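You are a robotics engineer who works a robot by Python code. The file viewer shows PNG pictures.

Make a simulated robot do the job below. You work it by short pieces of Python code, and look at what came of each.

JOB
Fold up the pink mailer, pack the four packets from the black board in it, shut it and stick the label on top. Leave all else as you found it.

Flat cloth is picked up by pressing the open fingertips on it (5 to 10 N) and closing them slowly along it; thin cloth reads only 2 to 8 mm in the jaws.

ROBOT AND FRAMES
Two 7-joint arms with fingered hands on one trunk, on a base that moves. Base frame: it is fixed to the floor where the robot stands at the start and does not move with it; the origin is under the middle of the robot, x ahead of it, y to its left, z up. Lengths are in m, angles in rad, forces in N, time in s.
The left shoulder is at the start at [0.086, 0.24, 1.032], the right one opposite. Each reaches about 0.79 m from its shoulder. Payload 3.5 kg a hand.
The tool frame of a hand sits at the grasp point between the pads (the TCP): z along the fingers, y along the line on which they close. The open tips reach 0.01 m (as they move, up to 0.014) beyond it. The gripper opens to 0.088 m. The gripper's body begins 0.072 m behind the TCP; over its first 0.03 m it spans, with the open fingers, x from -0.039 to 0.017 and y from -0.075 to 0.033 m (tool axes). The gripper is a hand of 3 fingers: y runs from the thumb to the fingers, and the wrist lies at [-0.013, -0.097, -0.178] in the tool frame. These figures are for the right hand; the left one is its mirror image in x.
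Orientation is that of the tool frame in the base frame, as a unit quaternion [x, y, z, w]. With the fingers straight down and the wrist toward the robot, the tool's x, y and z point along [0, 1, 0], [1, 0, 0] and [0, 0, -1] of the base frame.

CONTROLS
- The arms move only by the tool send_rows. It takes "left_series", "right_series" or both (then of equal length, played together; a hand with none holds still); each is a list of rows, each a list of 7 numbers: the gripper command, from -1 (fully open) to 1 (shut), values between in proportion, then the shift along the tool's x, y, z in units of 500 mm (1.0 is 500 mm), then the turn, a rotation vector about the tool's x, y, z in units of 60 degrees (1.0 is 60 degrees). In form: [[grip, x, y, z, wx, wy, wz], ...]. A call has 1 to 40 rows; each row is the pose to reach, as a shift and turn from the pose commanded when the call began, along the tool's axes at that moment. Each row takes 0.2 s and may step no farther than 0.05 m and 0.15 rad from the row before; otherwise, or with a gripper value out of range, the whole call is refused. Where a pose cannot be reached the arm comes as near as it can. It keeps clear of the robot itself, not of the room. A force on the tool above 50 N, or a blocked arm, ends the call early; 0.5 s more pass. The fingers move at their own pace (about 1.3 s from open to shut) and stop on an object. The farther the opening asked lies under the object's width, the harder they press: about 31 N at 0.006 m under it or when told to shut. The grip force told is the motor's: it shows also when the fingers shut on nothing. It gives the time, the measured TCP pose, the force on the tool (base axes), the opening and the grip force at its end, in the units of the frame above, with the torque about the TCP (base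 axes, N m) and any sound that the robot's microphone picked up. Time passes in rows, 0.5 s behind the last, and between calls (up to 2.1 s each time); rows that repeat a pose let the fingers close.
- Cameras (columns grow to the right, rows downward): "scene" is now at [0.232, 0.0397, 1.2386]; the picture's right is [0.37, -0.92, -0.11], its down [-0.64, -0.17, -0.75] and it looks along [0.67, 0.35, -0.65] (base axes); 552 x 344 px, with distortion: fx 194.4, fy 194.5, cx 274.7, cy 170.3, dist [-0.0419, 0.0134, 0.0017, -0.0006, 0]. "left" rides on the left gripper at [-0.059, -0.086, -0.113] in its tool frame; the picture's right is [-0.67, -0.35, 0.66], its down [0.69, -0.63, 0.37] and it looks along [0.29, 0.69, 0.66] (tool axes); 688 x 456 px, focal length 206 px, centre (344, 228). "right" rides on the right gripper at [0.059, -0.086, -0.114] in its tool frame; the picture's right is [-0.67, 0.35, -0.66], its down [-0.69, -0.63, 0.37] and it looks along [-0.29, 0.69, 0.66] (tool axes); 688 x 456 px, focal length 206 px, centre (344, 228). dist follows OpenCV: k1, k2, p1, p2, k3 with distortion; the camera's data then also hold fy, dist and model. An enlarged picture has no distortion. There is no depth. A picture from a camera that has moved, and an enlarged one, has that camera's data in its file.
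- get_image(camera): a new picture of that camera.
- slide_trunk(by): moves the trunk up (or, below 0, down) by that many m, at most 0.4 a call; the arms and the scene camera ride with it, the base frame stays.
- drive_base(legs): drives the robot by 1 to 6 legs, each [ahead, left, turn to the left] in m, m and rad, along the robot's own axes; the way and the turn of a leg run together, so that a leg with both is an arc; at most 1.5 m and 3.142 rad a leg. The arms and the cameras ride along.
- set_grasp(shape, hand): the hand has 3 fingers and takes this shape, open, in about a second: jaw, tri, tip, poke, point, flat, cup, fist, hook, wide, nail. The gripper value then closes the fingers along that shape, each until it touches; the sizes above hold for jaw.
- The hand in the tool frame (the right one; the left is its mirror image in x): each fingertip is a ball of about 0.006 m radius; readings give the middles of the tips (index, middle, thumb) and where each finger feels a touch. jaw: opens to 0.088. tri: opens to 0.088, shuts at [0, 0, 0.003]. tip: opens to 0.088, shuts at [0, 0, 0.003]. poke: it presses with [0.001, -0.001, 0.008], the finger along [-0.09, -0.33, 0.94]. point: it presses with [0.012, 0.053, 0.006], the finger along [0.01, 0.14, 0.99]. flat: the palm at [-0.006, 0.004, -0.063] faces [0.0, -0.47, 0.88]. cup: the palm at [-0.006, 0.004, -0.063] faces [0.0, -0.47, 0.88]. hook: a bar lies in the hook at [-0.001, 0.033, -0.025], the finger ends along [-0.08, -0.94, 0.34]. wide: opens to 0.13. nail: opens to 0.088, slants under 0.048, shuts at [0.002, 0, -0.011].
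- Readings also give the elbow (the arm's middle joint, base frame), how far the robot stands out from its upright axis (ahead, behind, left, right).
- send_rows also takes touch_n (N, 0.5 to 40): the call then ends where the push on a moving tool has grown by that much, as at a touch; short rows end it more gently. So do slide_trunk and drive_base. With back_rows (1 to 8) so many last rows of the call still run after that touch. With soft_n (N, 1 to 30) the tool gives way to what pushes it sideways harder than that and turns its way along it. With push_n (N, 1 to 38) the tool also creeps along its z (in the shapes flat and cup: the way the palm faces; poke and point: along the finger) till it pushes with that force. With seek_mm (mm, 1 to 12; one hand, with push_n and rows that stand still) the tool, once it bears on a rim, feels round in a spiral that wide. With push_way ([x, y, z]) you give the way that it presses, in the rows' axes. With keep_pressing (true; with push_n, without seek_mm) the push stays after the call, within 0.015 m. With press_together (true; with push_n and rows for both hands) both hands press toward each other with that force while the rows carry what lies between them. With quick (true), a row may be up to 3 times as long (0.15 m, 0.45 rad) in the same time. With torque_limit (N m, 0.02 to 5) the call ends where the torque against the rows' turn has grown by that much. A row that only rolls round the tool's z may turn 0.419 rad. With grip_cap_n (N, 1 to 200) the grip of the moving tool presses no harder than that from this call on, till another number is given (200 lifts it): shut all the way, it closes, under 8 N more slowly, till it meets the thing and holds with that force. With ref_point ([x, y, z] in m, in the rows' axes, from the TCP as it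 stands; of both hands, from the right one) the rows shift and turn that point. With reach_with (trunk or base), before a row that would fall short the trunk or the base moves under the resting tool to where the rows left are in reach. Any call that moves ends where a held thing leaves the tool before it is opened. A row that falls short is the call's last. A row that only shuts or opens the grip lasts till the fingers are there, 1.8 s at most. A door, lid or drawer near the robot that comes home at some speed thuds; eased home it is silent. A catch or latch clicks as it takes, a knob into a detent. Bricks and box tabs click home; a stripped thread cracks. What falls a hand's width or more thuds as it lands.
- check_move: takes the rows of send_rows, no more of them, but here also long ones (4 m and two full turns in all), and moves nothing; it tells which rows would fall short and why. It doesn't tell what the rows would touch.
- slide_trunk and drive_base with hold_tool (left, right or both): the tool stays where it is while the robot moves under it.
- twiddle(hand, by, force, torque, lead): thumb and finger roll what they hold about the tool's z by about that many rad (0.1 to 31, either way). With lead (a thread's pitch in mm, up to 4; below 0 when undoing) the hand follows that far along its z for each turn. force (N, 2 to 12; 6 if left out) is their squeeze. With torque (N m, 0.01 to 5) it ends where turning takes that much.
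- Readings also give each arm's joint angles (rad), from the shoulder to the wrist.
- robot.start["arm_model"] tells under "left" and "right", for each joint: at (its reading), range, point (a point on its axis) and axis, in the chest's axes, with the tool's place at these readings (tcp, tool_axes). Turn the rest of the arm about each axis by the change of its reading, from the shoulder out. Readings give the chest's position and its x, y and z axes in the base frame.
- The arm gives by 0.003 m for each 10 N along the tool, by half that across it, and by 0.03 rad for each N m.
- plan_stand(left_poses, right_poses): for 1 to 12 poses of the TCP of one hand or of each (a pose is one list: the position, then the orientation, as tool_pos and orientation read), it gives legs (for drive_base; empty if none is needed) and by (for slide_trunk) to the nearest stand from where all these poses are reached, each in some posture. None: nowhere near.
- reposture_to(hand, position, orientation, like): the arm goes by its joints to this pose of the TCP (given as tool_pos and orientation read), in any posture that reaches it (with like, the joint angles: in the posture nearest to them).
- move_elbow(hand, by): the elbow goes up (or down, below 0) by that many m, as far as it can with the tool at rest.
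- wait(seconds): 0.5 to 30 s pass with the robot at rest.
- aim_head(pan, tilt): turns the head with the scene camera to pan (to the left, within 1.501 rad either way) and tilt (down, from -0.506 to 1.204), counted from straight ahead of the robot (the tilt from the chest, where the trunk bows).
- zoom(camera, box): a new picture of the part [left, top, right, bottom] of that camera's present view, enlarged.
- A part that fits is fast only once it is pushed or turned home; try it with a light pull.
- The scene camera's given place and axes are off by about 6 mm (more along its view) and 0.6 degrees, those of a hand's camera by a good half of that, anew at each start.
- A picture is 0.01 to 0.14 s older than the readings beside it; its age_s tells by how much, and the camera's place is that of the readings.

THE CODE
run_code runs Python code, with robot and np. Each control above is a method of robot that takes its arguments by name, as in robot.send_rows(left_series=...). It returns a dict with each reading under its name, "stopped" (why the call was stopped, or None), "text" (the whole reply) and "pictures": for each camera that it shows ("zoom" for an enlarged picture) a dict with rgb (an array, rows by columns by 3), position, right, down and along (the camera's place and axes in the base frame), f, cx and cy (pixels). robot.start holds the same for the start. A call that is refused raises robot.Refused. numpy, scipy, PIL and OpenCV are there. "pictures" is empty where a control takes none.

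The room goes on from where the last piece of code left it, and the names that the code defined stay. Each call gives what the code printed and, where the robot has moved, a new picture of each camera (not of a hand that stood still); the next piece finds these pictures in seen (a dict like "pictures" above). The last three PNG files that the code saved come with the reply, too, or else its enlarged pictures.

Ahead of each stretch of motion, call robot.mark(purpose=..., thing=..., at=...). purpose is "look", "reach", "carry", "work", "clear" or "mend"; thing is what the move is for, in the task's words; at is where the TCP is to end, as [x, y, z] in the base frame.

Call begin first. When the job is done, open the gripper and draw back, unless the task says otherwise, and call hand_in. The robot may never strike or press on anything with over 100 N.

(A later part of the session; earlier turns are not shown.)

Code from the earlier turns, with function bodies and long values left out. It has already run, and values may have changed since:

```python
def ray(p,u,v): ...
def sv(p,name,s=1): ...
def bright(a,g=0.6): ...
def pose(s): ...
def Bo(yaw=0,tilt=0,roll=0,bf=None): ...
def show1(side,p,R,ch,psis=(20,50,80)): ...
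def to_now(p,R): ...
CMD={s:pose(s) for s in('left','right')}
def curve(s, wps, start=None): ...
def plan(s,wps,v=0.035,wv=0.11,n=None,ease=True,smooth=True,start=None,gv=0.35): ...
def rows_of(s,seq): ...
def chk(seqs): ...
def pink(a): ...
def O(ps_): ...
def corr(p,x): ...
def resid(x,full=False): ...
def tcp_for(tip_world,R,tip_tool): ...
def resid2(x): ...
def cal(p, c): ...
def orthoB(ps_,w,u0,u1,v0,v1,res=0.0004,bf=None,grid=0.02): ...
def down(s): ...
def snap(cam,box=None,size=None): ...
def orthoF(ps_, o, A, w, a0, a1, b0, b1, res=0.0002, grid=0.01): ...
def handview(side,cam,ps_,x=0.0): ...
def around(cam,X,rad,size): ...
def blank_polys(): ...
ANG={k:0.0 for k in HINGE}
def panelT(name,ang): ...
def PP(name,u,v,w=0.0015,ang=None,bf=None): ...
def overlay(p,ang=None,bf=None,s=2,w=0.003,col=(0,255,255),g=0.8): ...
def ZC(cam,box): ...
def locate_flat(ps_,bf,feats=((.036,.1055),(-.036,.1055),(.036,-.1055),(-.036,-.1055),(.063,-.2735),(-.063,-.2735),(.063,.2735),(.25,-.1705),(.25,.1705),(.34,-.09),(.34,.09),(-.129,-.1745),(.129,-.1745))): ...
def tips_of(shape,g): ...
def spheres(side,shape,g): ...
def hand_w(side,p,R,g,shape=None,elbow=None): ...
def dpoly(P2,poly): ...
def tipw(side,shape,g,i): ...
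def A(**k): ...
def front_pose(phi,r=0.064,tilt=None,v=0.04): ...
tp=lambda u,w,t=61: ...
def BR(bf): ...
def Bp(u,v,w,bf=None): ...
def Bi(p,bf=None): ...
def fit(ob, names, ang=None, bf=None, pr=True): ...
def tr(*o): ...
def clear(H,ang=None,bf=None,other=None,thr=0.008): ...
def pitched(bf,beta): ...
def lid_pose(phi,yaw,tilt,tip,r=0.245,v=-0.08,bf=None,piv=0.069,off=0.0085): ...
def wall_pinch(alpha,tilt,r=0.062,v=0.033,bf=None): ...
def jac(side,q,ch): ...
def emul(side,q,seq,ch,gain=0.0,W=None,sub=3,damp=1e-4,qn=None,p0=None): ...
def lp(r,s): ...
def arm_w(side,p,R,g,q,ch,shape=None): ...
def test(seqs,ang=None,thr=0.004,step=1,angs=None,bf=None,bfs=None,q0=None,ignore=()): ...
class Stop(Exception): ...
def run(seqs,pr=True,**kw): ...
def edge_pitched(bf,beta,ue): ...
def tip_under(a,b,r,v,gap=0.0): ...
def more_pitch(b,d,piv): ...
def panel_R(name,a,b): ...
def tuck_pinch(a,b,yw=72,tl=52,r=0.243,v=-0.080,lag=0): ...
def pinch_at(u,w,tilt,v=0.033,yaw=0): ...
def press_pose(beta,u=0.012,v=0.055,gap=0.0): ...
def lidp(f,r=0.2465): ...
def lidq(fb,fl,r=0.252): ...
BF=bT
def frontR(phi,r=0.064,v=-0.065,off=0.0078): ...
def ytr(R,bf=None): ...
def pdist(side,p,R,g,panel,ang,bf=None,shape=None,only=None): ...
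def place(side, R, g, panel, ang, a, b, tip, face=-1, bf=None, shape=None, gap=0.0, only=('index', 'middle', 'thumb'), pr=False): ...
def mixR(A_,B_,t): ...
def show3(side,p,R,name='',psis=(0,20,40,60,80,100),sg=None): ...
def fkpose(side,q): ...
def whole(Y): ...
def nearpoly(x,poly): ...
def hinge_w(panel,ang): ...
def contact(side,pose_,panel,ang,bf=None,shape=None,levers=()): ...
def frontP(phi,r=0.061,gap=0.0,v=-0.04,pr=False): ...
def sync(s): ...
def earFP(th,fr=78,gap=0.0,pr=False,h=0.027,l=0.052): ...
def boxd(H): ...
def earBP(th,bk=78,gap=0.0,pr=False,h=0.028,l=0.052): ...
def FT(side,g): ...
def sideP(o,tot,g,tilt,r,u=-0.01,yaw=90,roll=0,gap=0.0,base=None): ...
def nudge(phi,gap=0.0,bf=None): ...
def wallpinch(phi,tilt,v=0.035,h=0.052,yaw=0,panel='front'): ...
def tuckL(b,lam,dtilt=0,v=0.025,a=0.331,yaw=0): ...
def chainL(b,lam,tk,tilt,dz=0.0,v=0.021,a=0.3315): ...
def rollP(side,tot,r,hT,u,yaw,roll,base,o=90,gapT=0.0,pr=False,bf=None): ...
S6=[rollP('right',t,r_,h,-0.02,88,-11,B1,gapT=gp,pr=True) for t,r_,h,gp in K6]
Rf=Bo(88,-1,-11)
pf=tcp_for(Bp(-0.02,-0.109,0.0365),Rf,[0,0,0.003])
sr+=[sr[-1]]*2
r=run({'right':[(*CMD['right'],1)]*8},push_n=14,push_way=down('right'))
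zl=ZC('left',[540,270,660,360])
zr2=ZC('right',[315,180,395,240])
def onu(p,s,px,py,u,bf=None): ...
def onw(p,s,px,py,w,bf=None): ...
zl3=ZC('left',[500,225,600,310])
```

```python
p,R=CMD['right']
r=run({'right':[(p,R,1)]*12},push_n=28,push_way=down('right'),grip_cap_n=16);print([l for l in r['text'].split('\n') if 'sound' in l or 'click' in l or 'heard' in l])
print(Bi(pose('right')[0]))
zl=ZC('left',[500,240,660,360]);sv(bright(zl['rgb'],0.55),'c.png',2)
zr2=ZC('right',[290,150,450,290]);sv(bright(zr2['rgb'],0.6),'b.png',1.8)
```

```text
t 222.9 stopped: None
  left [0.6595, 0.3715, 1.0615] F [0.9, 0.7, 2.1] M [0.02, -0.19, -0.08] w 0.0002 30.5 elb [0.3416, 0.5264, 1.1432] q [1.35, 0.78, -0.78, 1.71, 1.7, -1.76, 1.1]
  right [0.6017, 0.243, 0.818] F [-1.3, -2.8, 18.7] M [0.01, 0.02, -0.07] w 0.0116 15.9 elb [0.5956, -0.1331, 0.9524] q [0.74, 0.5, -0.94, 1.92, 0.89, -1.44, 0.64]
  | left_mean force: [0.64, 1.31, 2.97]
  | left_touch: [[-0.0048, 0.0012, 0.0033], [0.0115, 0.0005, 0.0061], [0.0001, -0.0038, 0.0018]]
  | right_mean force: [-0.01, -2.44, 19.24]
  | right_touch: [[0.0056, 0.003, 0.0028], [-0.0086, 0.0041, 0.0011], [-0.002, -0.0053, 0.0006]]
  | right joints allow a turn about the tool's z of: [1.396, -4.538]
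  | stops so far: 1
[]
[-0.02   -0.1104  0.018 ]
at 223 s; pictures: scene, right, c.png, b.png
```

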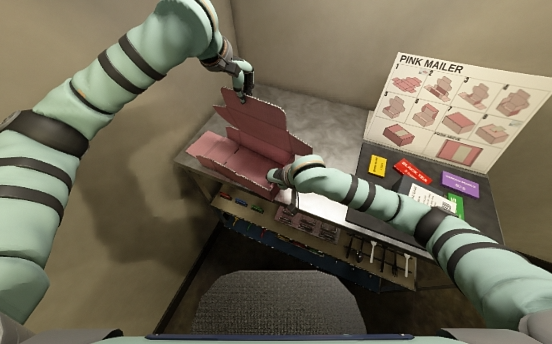

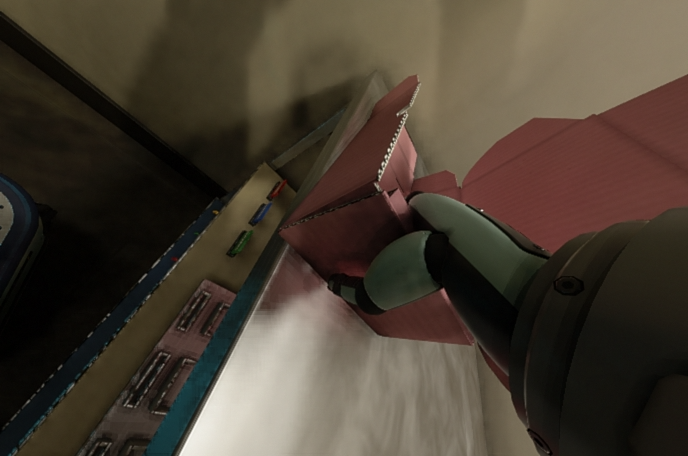

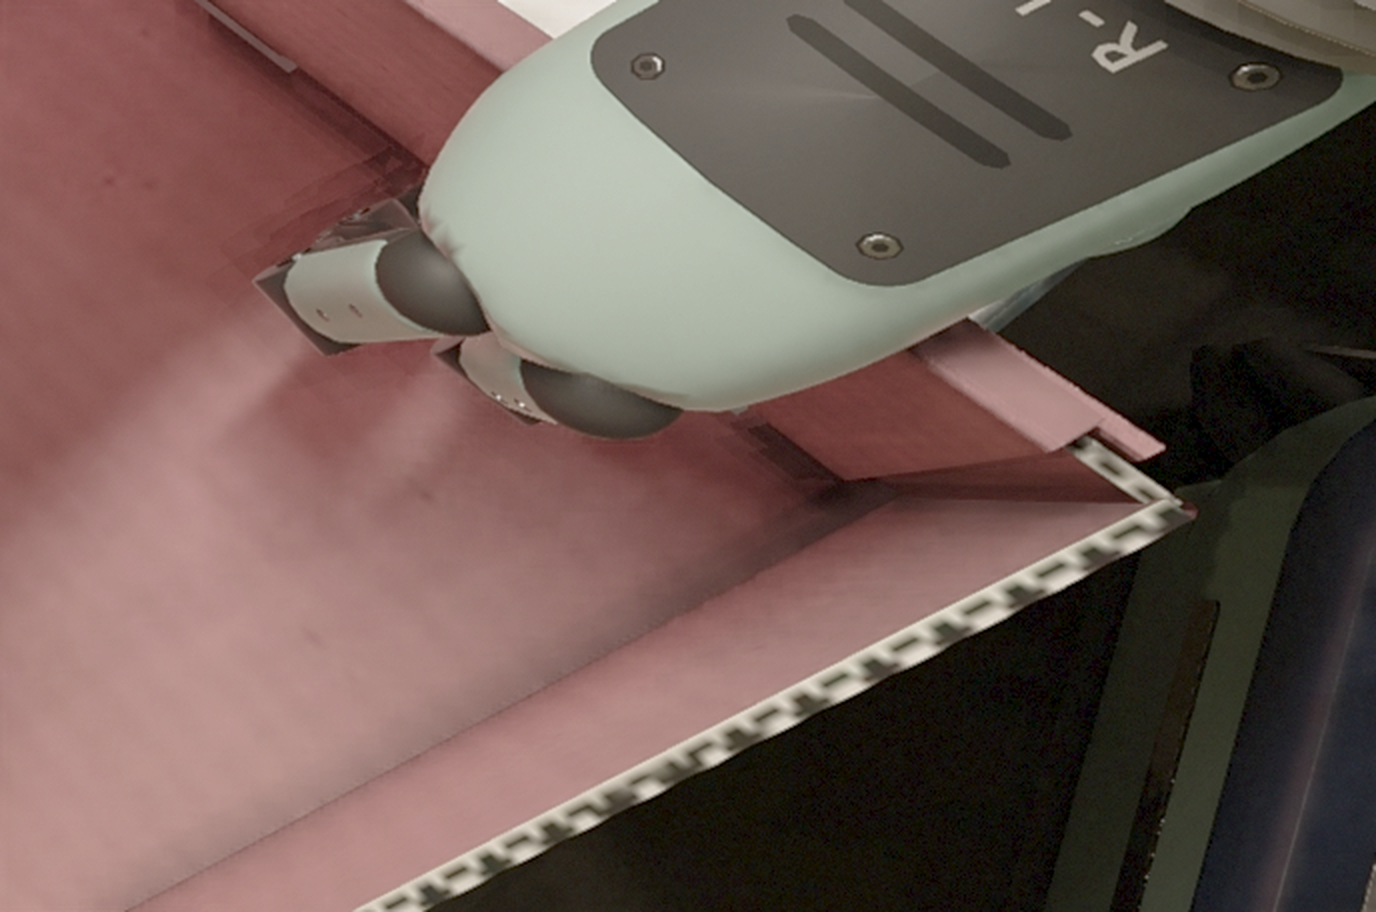

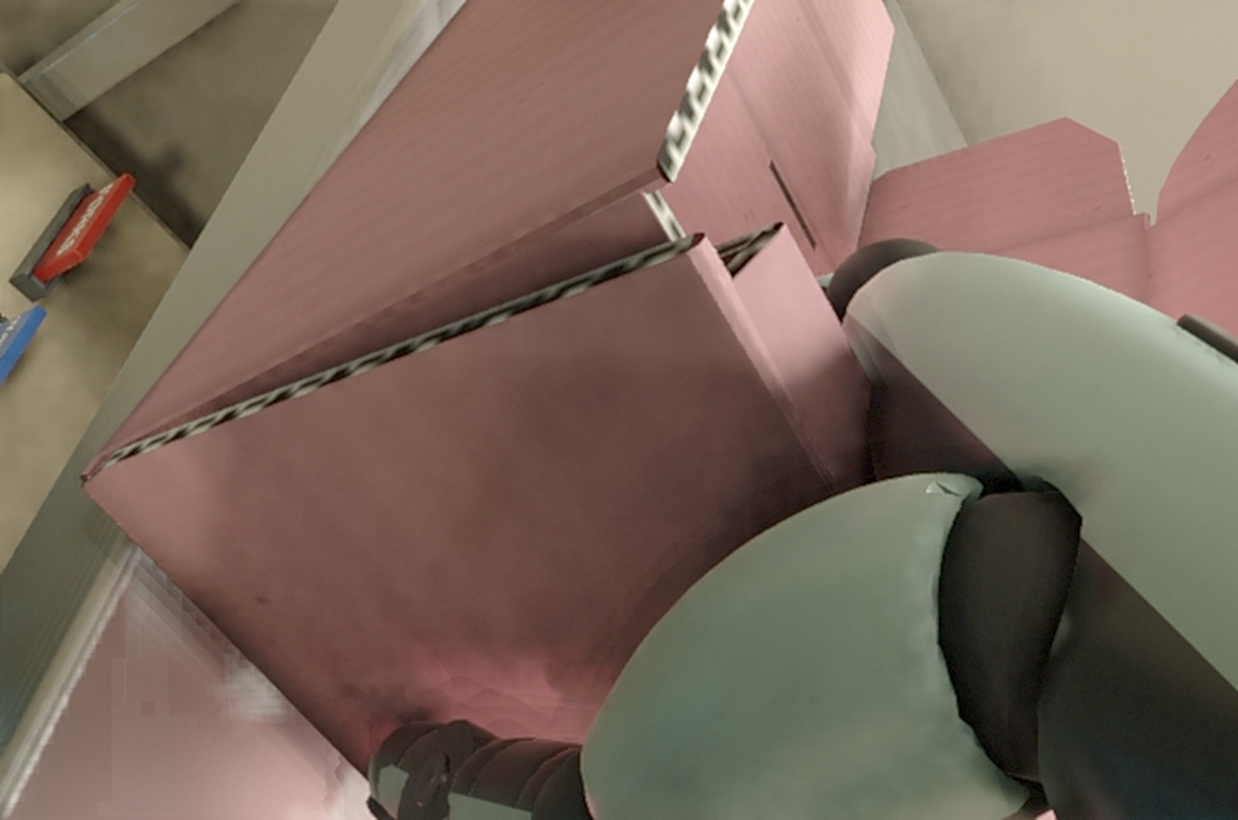

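```python
for nm,px,py,u in[('outer top2',705,235,-0.0705),('strip h1 outer',732,279,-0.066),('strip h2 outer',782,224,-0.066)]: print(nm,onu(zr2,1.8,px,py,u))
p,R=CMD['right']
r=run({'right':[(p,R,1)]*8},push_n=30,push_way=down('right'));print([l for l in r['text'].split('\n') if 'sound' in l or 'click' in l or 'heard' in l])
print(Bi(pose('right')[0]))
zl=ZC('left',[490,220,660,360]);sv(bright(zl['rgb'],0.55),'c.png',2)
zr2=ZC('right',[290,150,450,290]);sv(bright(zr2['rgb'],0.6),'b.png',1.8)
```

```text
outer top2 [-0.0705 -0.1147  0.0827]
strip h1 outer [-0.066  -0.1139  0.0824]
strip h2 outer [-0.066  -0.1081  0.0854]
t 224.6 stopped: None
  left [0.6594, 0.3714, 1.0615] F [0.6, 0.7, 3.2] M [0.0, -0.2, -0.09] w 0.0002 31.2 elb [0.3416, 0.5264, 1.1432] q [1.35, 0.78, -0.78, 1.71, 1.7, -1.76, 1.1]
  right [0.5995, 0.2444, 0.8124] F [2.0, -0.6, 29.7] M [-0.25, 0.27, -0.14] w 0.0115 16.2 elb [0.5996, -0.1294, 0.9537] q [0.74, 0.49, -0.94, 1.91, 0.89, -1.43, 0.63]
  | left_mean force: [0.63, 1.44, 2.97]
  | left_touch: [[-0.0048, 0.0011, 0.0036], [0.0115, 0.0006, 0.0059], [-0.0009, -0.0032, 0.0015]]
  | right_mean force: [0.49, -2.33, 26.49]
  | right_touch: [[0.0052, 0.0034, 0.002], [-0.0089, 0.0026, 0.0012], [-0.0019, -0.0062, 0.0008]]
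  | right joints allow a turn about the tool's z of: [1.222, -4.538]
  | stops so far: 1
[]
[-0.0223 -0.1092  0.0124]
at 225 s; pictures: scene, right, c.png, b.png
```

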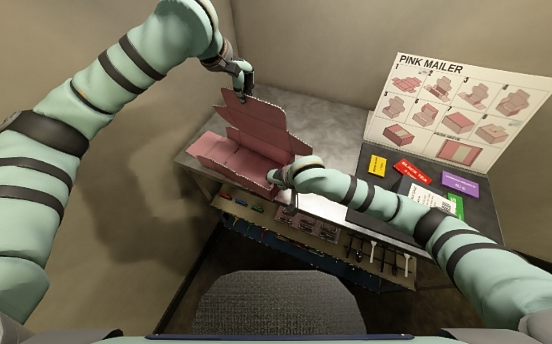

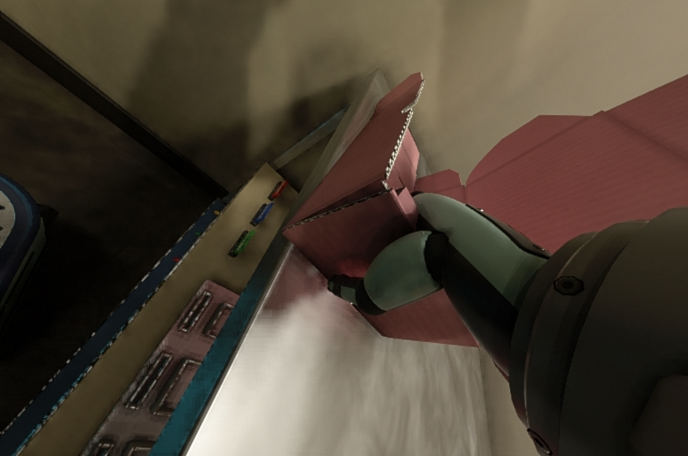

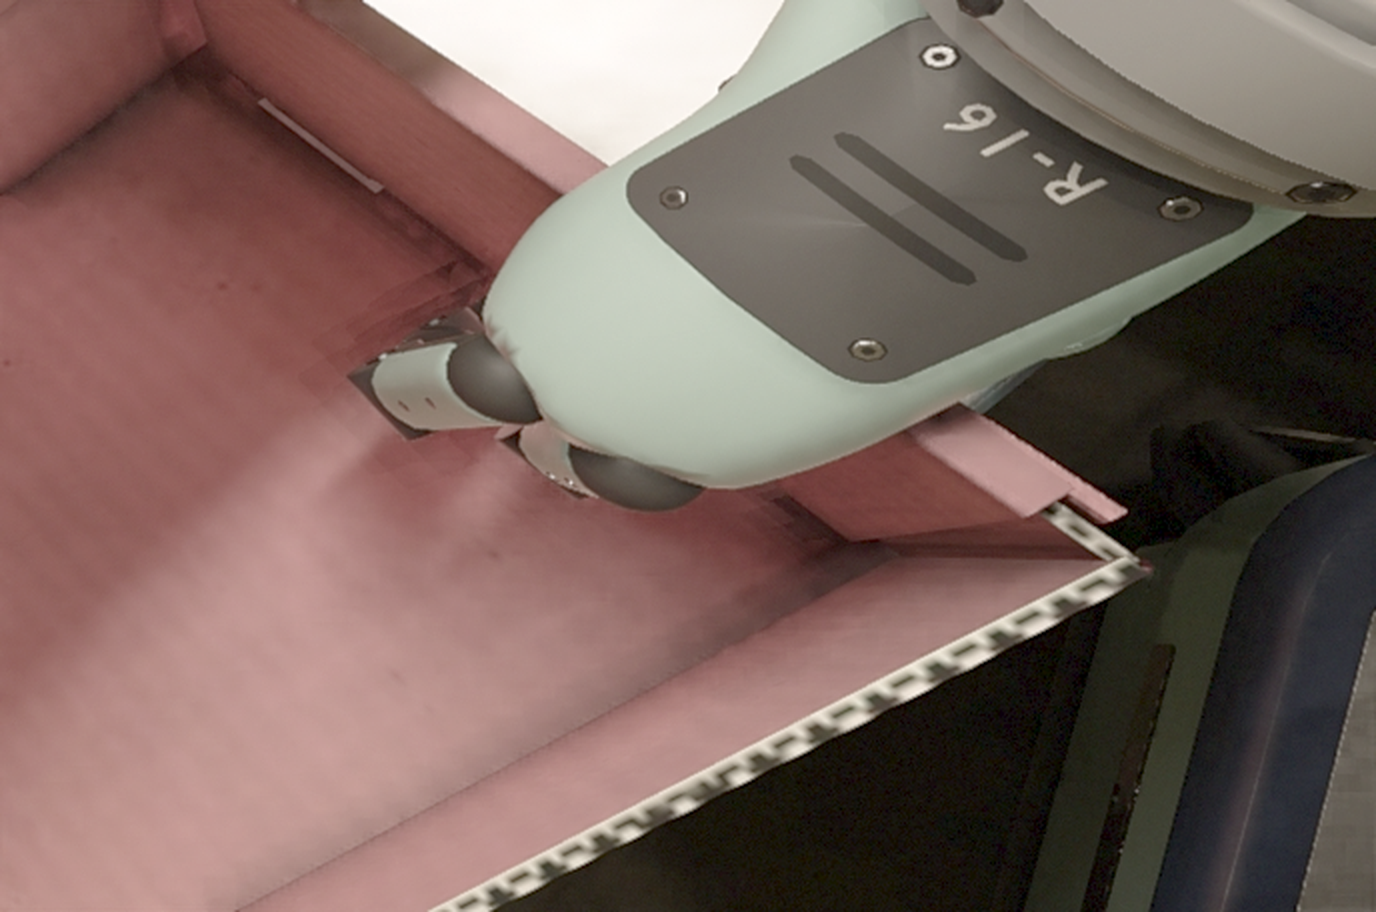

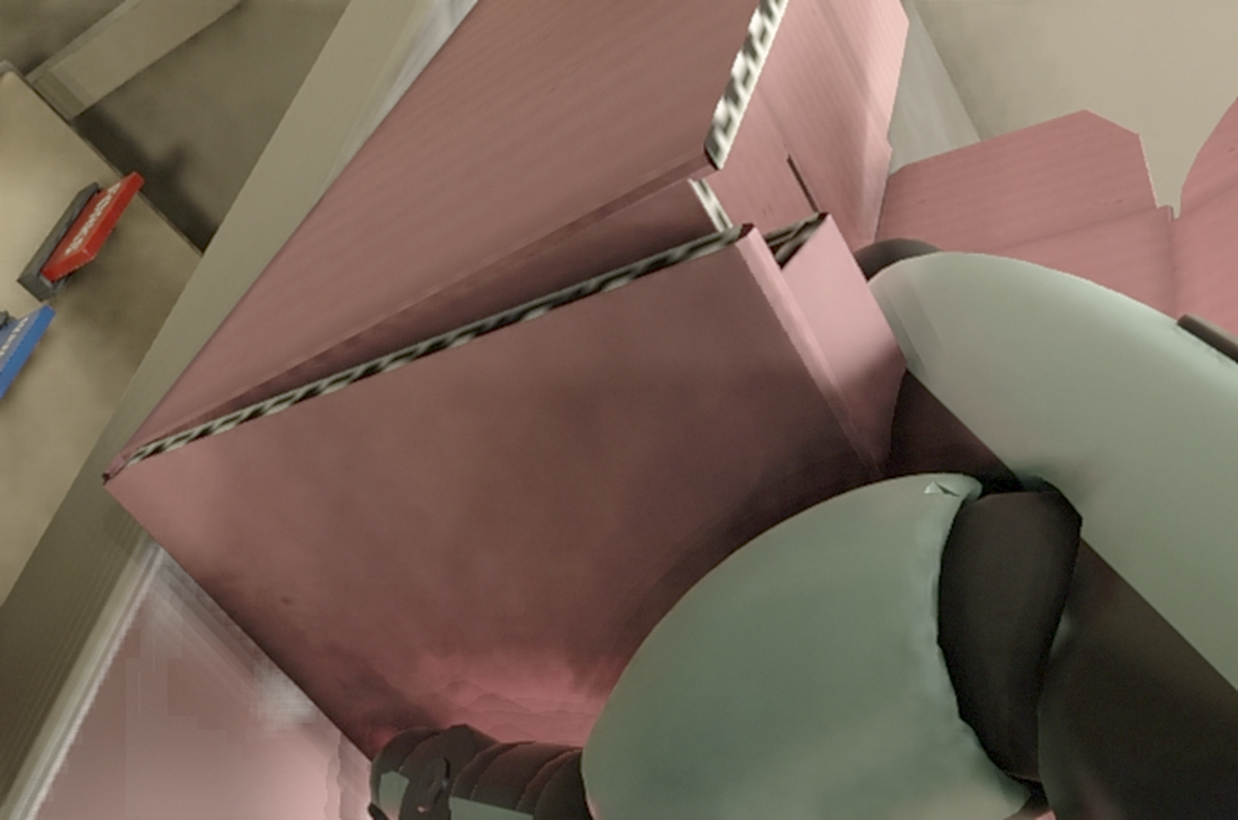

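```python
zl=ZC('left',[505,222,565,272]);sv(bright(zl['rgb'],0.42),'c.png',2)
zs=ZC('scene',[255,130,300,170]);sv(bright(zs['rgb'],0.45),'a.png',2)
zl2=ZC('left',[585,275,645,325]);sv(bright(zl2['rgb'],0.42),'b.png',2)
for nm,px,py,u in[('outer top2',752,226,-0.0705),('strip h1 outer',781,269,-0.066),('strip h2 outer',828,213,-0.066)]: print(nm,onu(zr2,1.8,px,py,u))
```

```text
outer top2 [-0.0705 -0.1134  0.0828]
strip h1 outer [-0.066  -0.1124  0.0827]
strip h2 outer [-0.066  -0.1065  0.0854]
at 225 s; pictures: c.png, a.png, b.png
```

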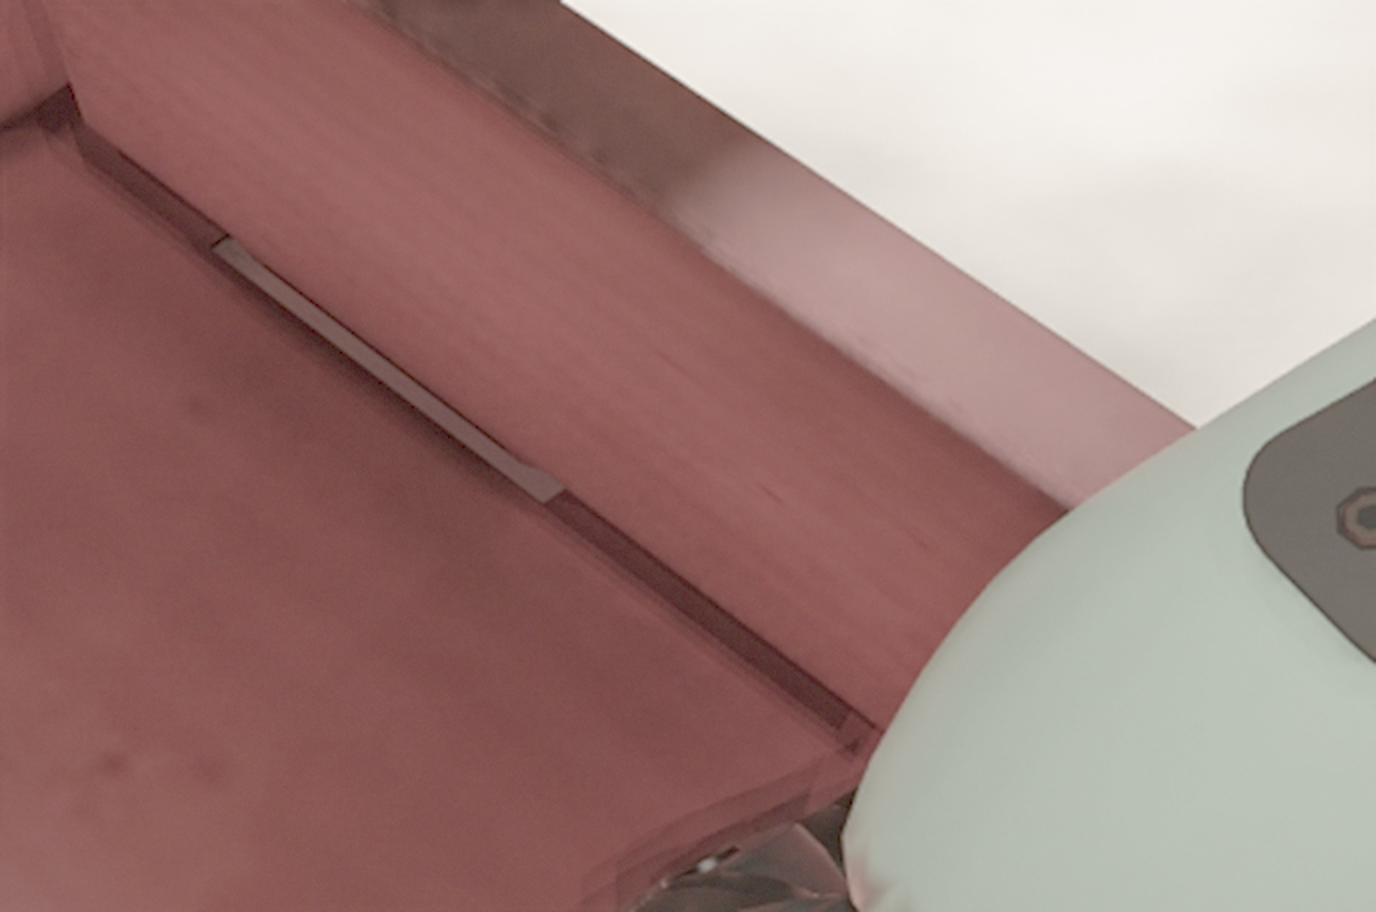

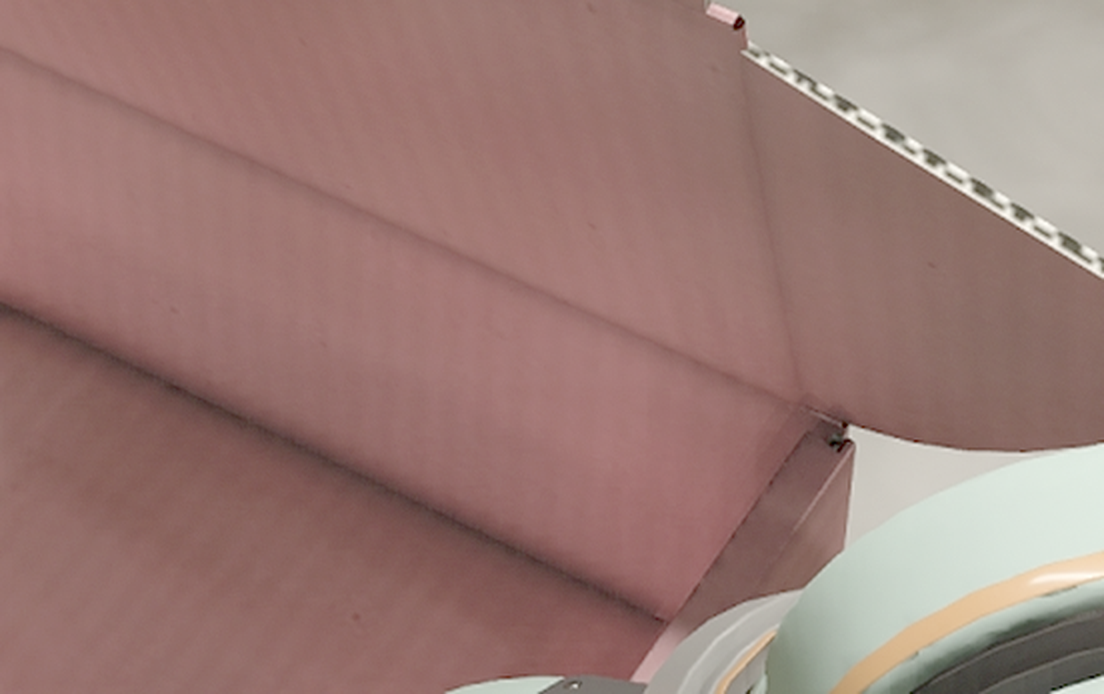

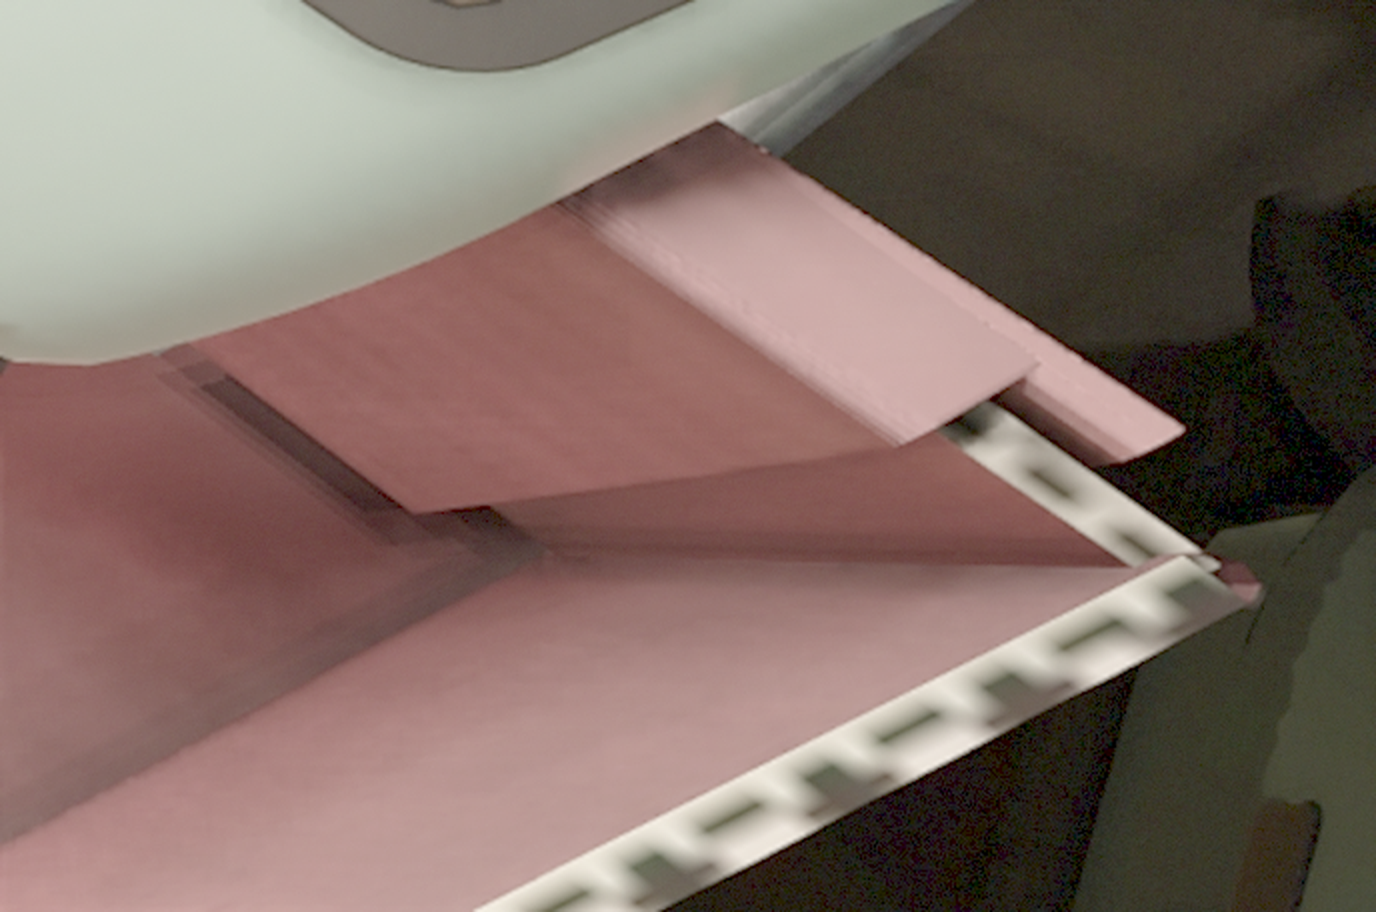

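```python
print(Bi(CMD['right'][0]),Bi(pose('right')[0]),ytr(CMD['right'][1]),ytr(pose('right')[1]))
Rt=Bo(88,15,-8);pt_=Bp(-0.021,-0.1095,0.0185)
an=A(outR=90,stripR=65,inR=115)
print(clear(hand_w('right',pt_-[0,0,0.005],Rt,0.78),an,thr=0.012))
sr=plan('right',[(Bp(-0.021,-0.1095,0.0175),mixR(CMD['right'][1],Rt,0.3),1),(pt_,Rt,1)],n=6)
test({'right':sr},an,thr=0.012,ignore=('inR','outR','ear','strip','base','table'))
r=run({'right':sr},grip_cap_n=11);sync('right');print(Bi(pose('right')[0]))
r=run({'right':[(*CMD['right'],1)]*12},push_n=36,push_way=down('right'));print([l for l in r['text'].split('\n') if 'sound' in l or 'click' in l or 'heard' in l])
print(Bi(pose('right')[0]))
zl=ZC('left',[490,220,660,360]);sv(bright(zl['rgb'],0.55),'c.png',2)
zr2=ZC('right',[290,130,450,290]);sv(bright(zr2['rgb'],0.6),'b.png',1.8)
```

```text
[-0.0233 -0.1089 -0.0025] [-0.0223 -0.1092  0.0124] [ 87.9  -0.7 -10.8] [ 87.9  -0.7 -10.8]
{'index2-base': 4, 'middle2-base': 6, 'thumb2-base': 3, 'index1-outR': 1, 'index2-outR': 6, 'middle1-outR': 0, 'middle2-outR': 6, 'thumb2-outR': 1, 'palm-outR': -10, 'index1-stripR': -3, 'middle1-stripR': -5, 'palm-stripR': -13, 'index1-inR': -5, 'index2-inR': 1, 'middle1-inR': -5, 'middle2-inR': 0, 'thumb2-inR': 6, 'palm-inR': -11, 'index1-earFR': -2, 'index2-earFR': 4, 'middle1-earFR': 2, 'middle2-earFR': 3, 'thumb2-earFR': 3, 'palm-earFR': -9, 'index2-table': 7, 'middle2-table': 9, 'thumb2-table': 2}
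near: {}
  right n 6 end q [ 0.6   0.59 -0.89  1.97  0.73 -1.    0.44] elbow [ 0.58 -0.18  0.94] limit margin 0.55 j 4 max dq 0.1 elb zmin 0.94
t 226.3 stopped: None
  left [0.6591, 0.3728, 1.0623] F [0.4, 2.6, 6.2] M [0.0, -0.17, -0.07] w 0.0002 30.9 elb [0.3425, 0.5234, 1.1446] q [1.36, 0.78, -0.78, 1.71, 1.7, -1.76, 1.11]
  right [0.6033, 0.2421, 0.8214] F [-0.8, -2.9, -0.7] M [-0.13, 0.07, -0.07] w 0.0088 10.7 elb [0.581, -0.1811, 0.9462] q [0.6, 0.6, -0.88, 1.98, 0.74, -1.02, 0.45]
  | left_touch: [[-0.0048, 0.0007, 0.0029], [0.0091, 0.0008, 0.0058], [-0.0001, -0.0019, 0.0025]]
  | right_touch: [[0.0047, 0.0004, 0.0018], [-0.01, 0.0017, -0.0003], [-0.0011, -0.008, 0.0032]]
  | right joints allow a turn about the tool's z of: [1.222, -5.585]
  | stops so far: 1
  !! off right [ 0.0025 -0.0019  0.0029] 0.006
[-0.0184 -0.1112  0.0214]
t 229.0 stopped: None
  left [0.658, 0.3701, 1.0616] F [-0.2, 1.6, 5.5] M [0.02, -0.15, -0.05] w 0.0002 31.1 elb [0.3434, 0.5261, 1.143] q [1.35, 0.78, -0.78, 1.7, 1.7, -1.76, 1.1]
  right [0.604, 0.2417, 0.8171] F [0.5, -5.3, 34.9] M [-0.38, 0.39, -0.09] w 0.0076 11.0 elb [0.5796, -0.1838, 0.942] q [0.6, 0.6, -0.89, 1.96, 0.74, -0.98, 0.43]
  | left_mean force: [-0.11, 2.52, 5.84]
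  | left_touch: [[-0.0044, 0.001, 0.0024], [0.01, 0.0015, 0.0047], [0.0003, -0.0031, 0.0015]]
  | right_mean force: [0.26, -4.6, 30.23]
  | right_touch: [[0.0034, 0.0019, 0.0019], [-0.0081, 0.0032, 0.0007], [-0.002, -0.0074, 0.003]]
  | right joints allow a turn about the tool's z of: [1.222, -5.585]
  | heard: click, click
  | stops so far: 1
['heard: click, click']
[-0.0177 -0.1116  0.0171]
at 229 s; pictures: scene, right, c.png, b.png
```

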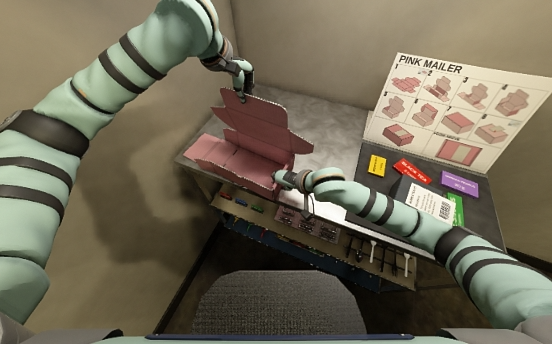

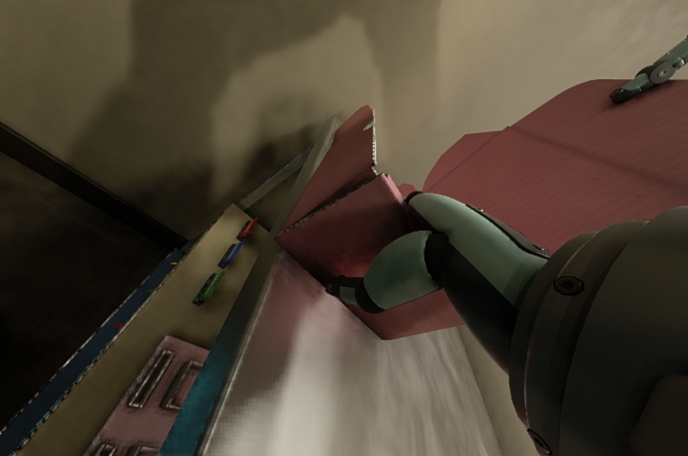

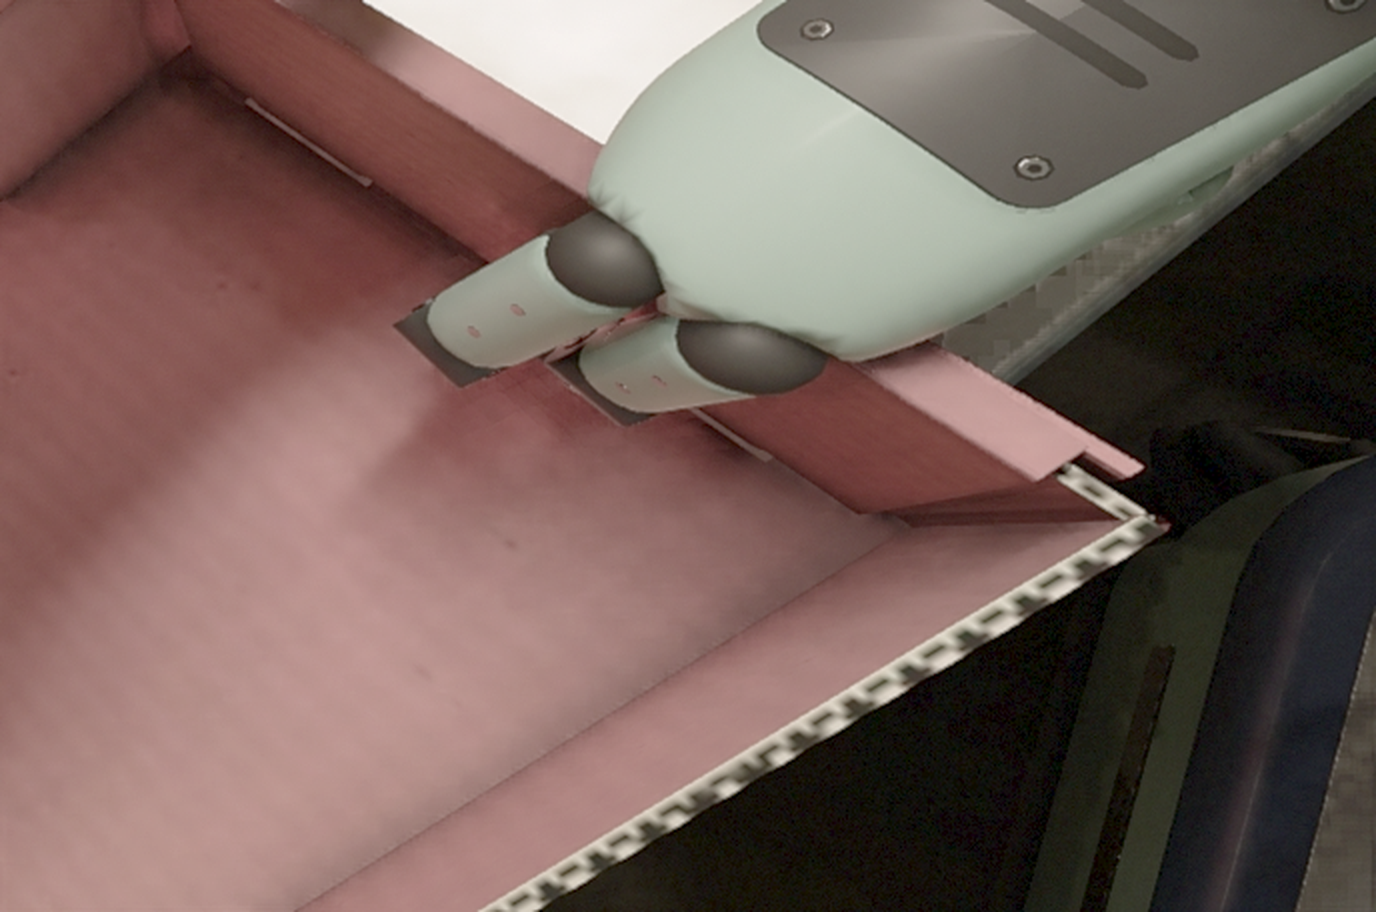

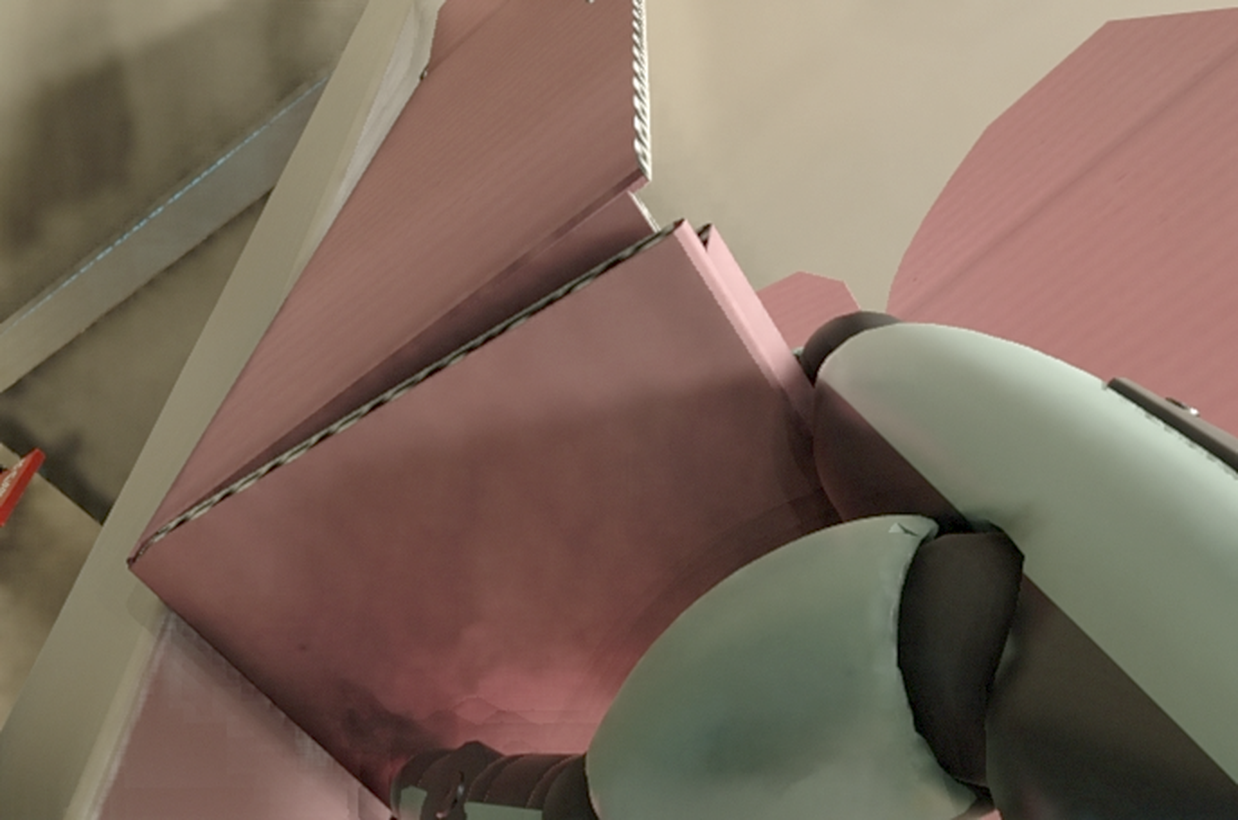

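```python
ANG.update(outR=90,stripR=88,inR=92,front=83,back=87,lid=17,tuck=-4,earFR=90,earBR=90)
z=ZC('scene',[180,70,330,210]);sv(bright(z['rgb'],0.75),'a.png',2)
zl=snap('left')[0];sv(bright(zl['rgb'],0.75),'c.png',2)
print(Bi(CMD['left'][0]),Bi(pose('left')[0]))
```

```text
[0.0298 0.021  0.26  ] [0.0288 0.0197 0.2616]
at 229 s; pictures: a.png, c.png
```

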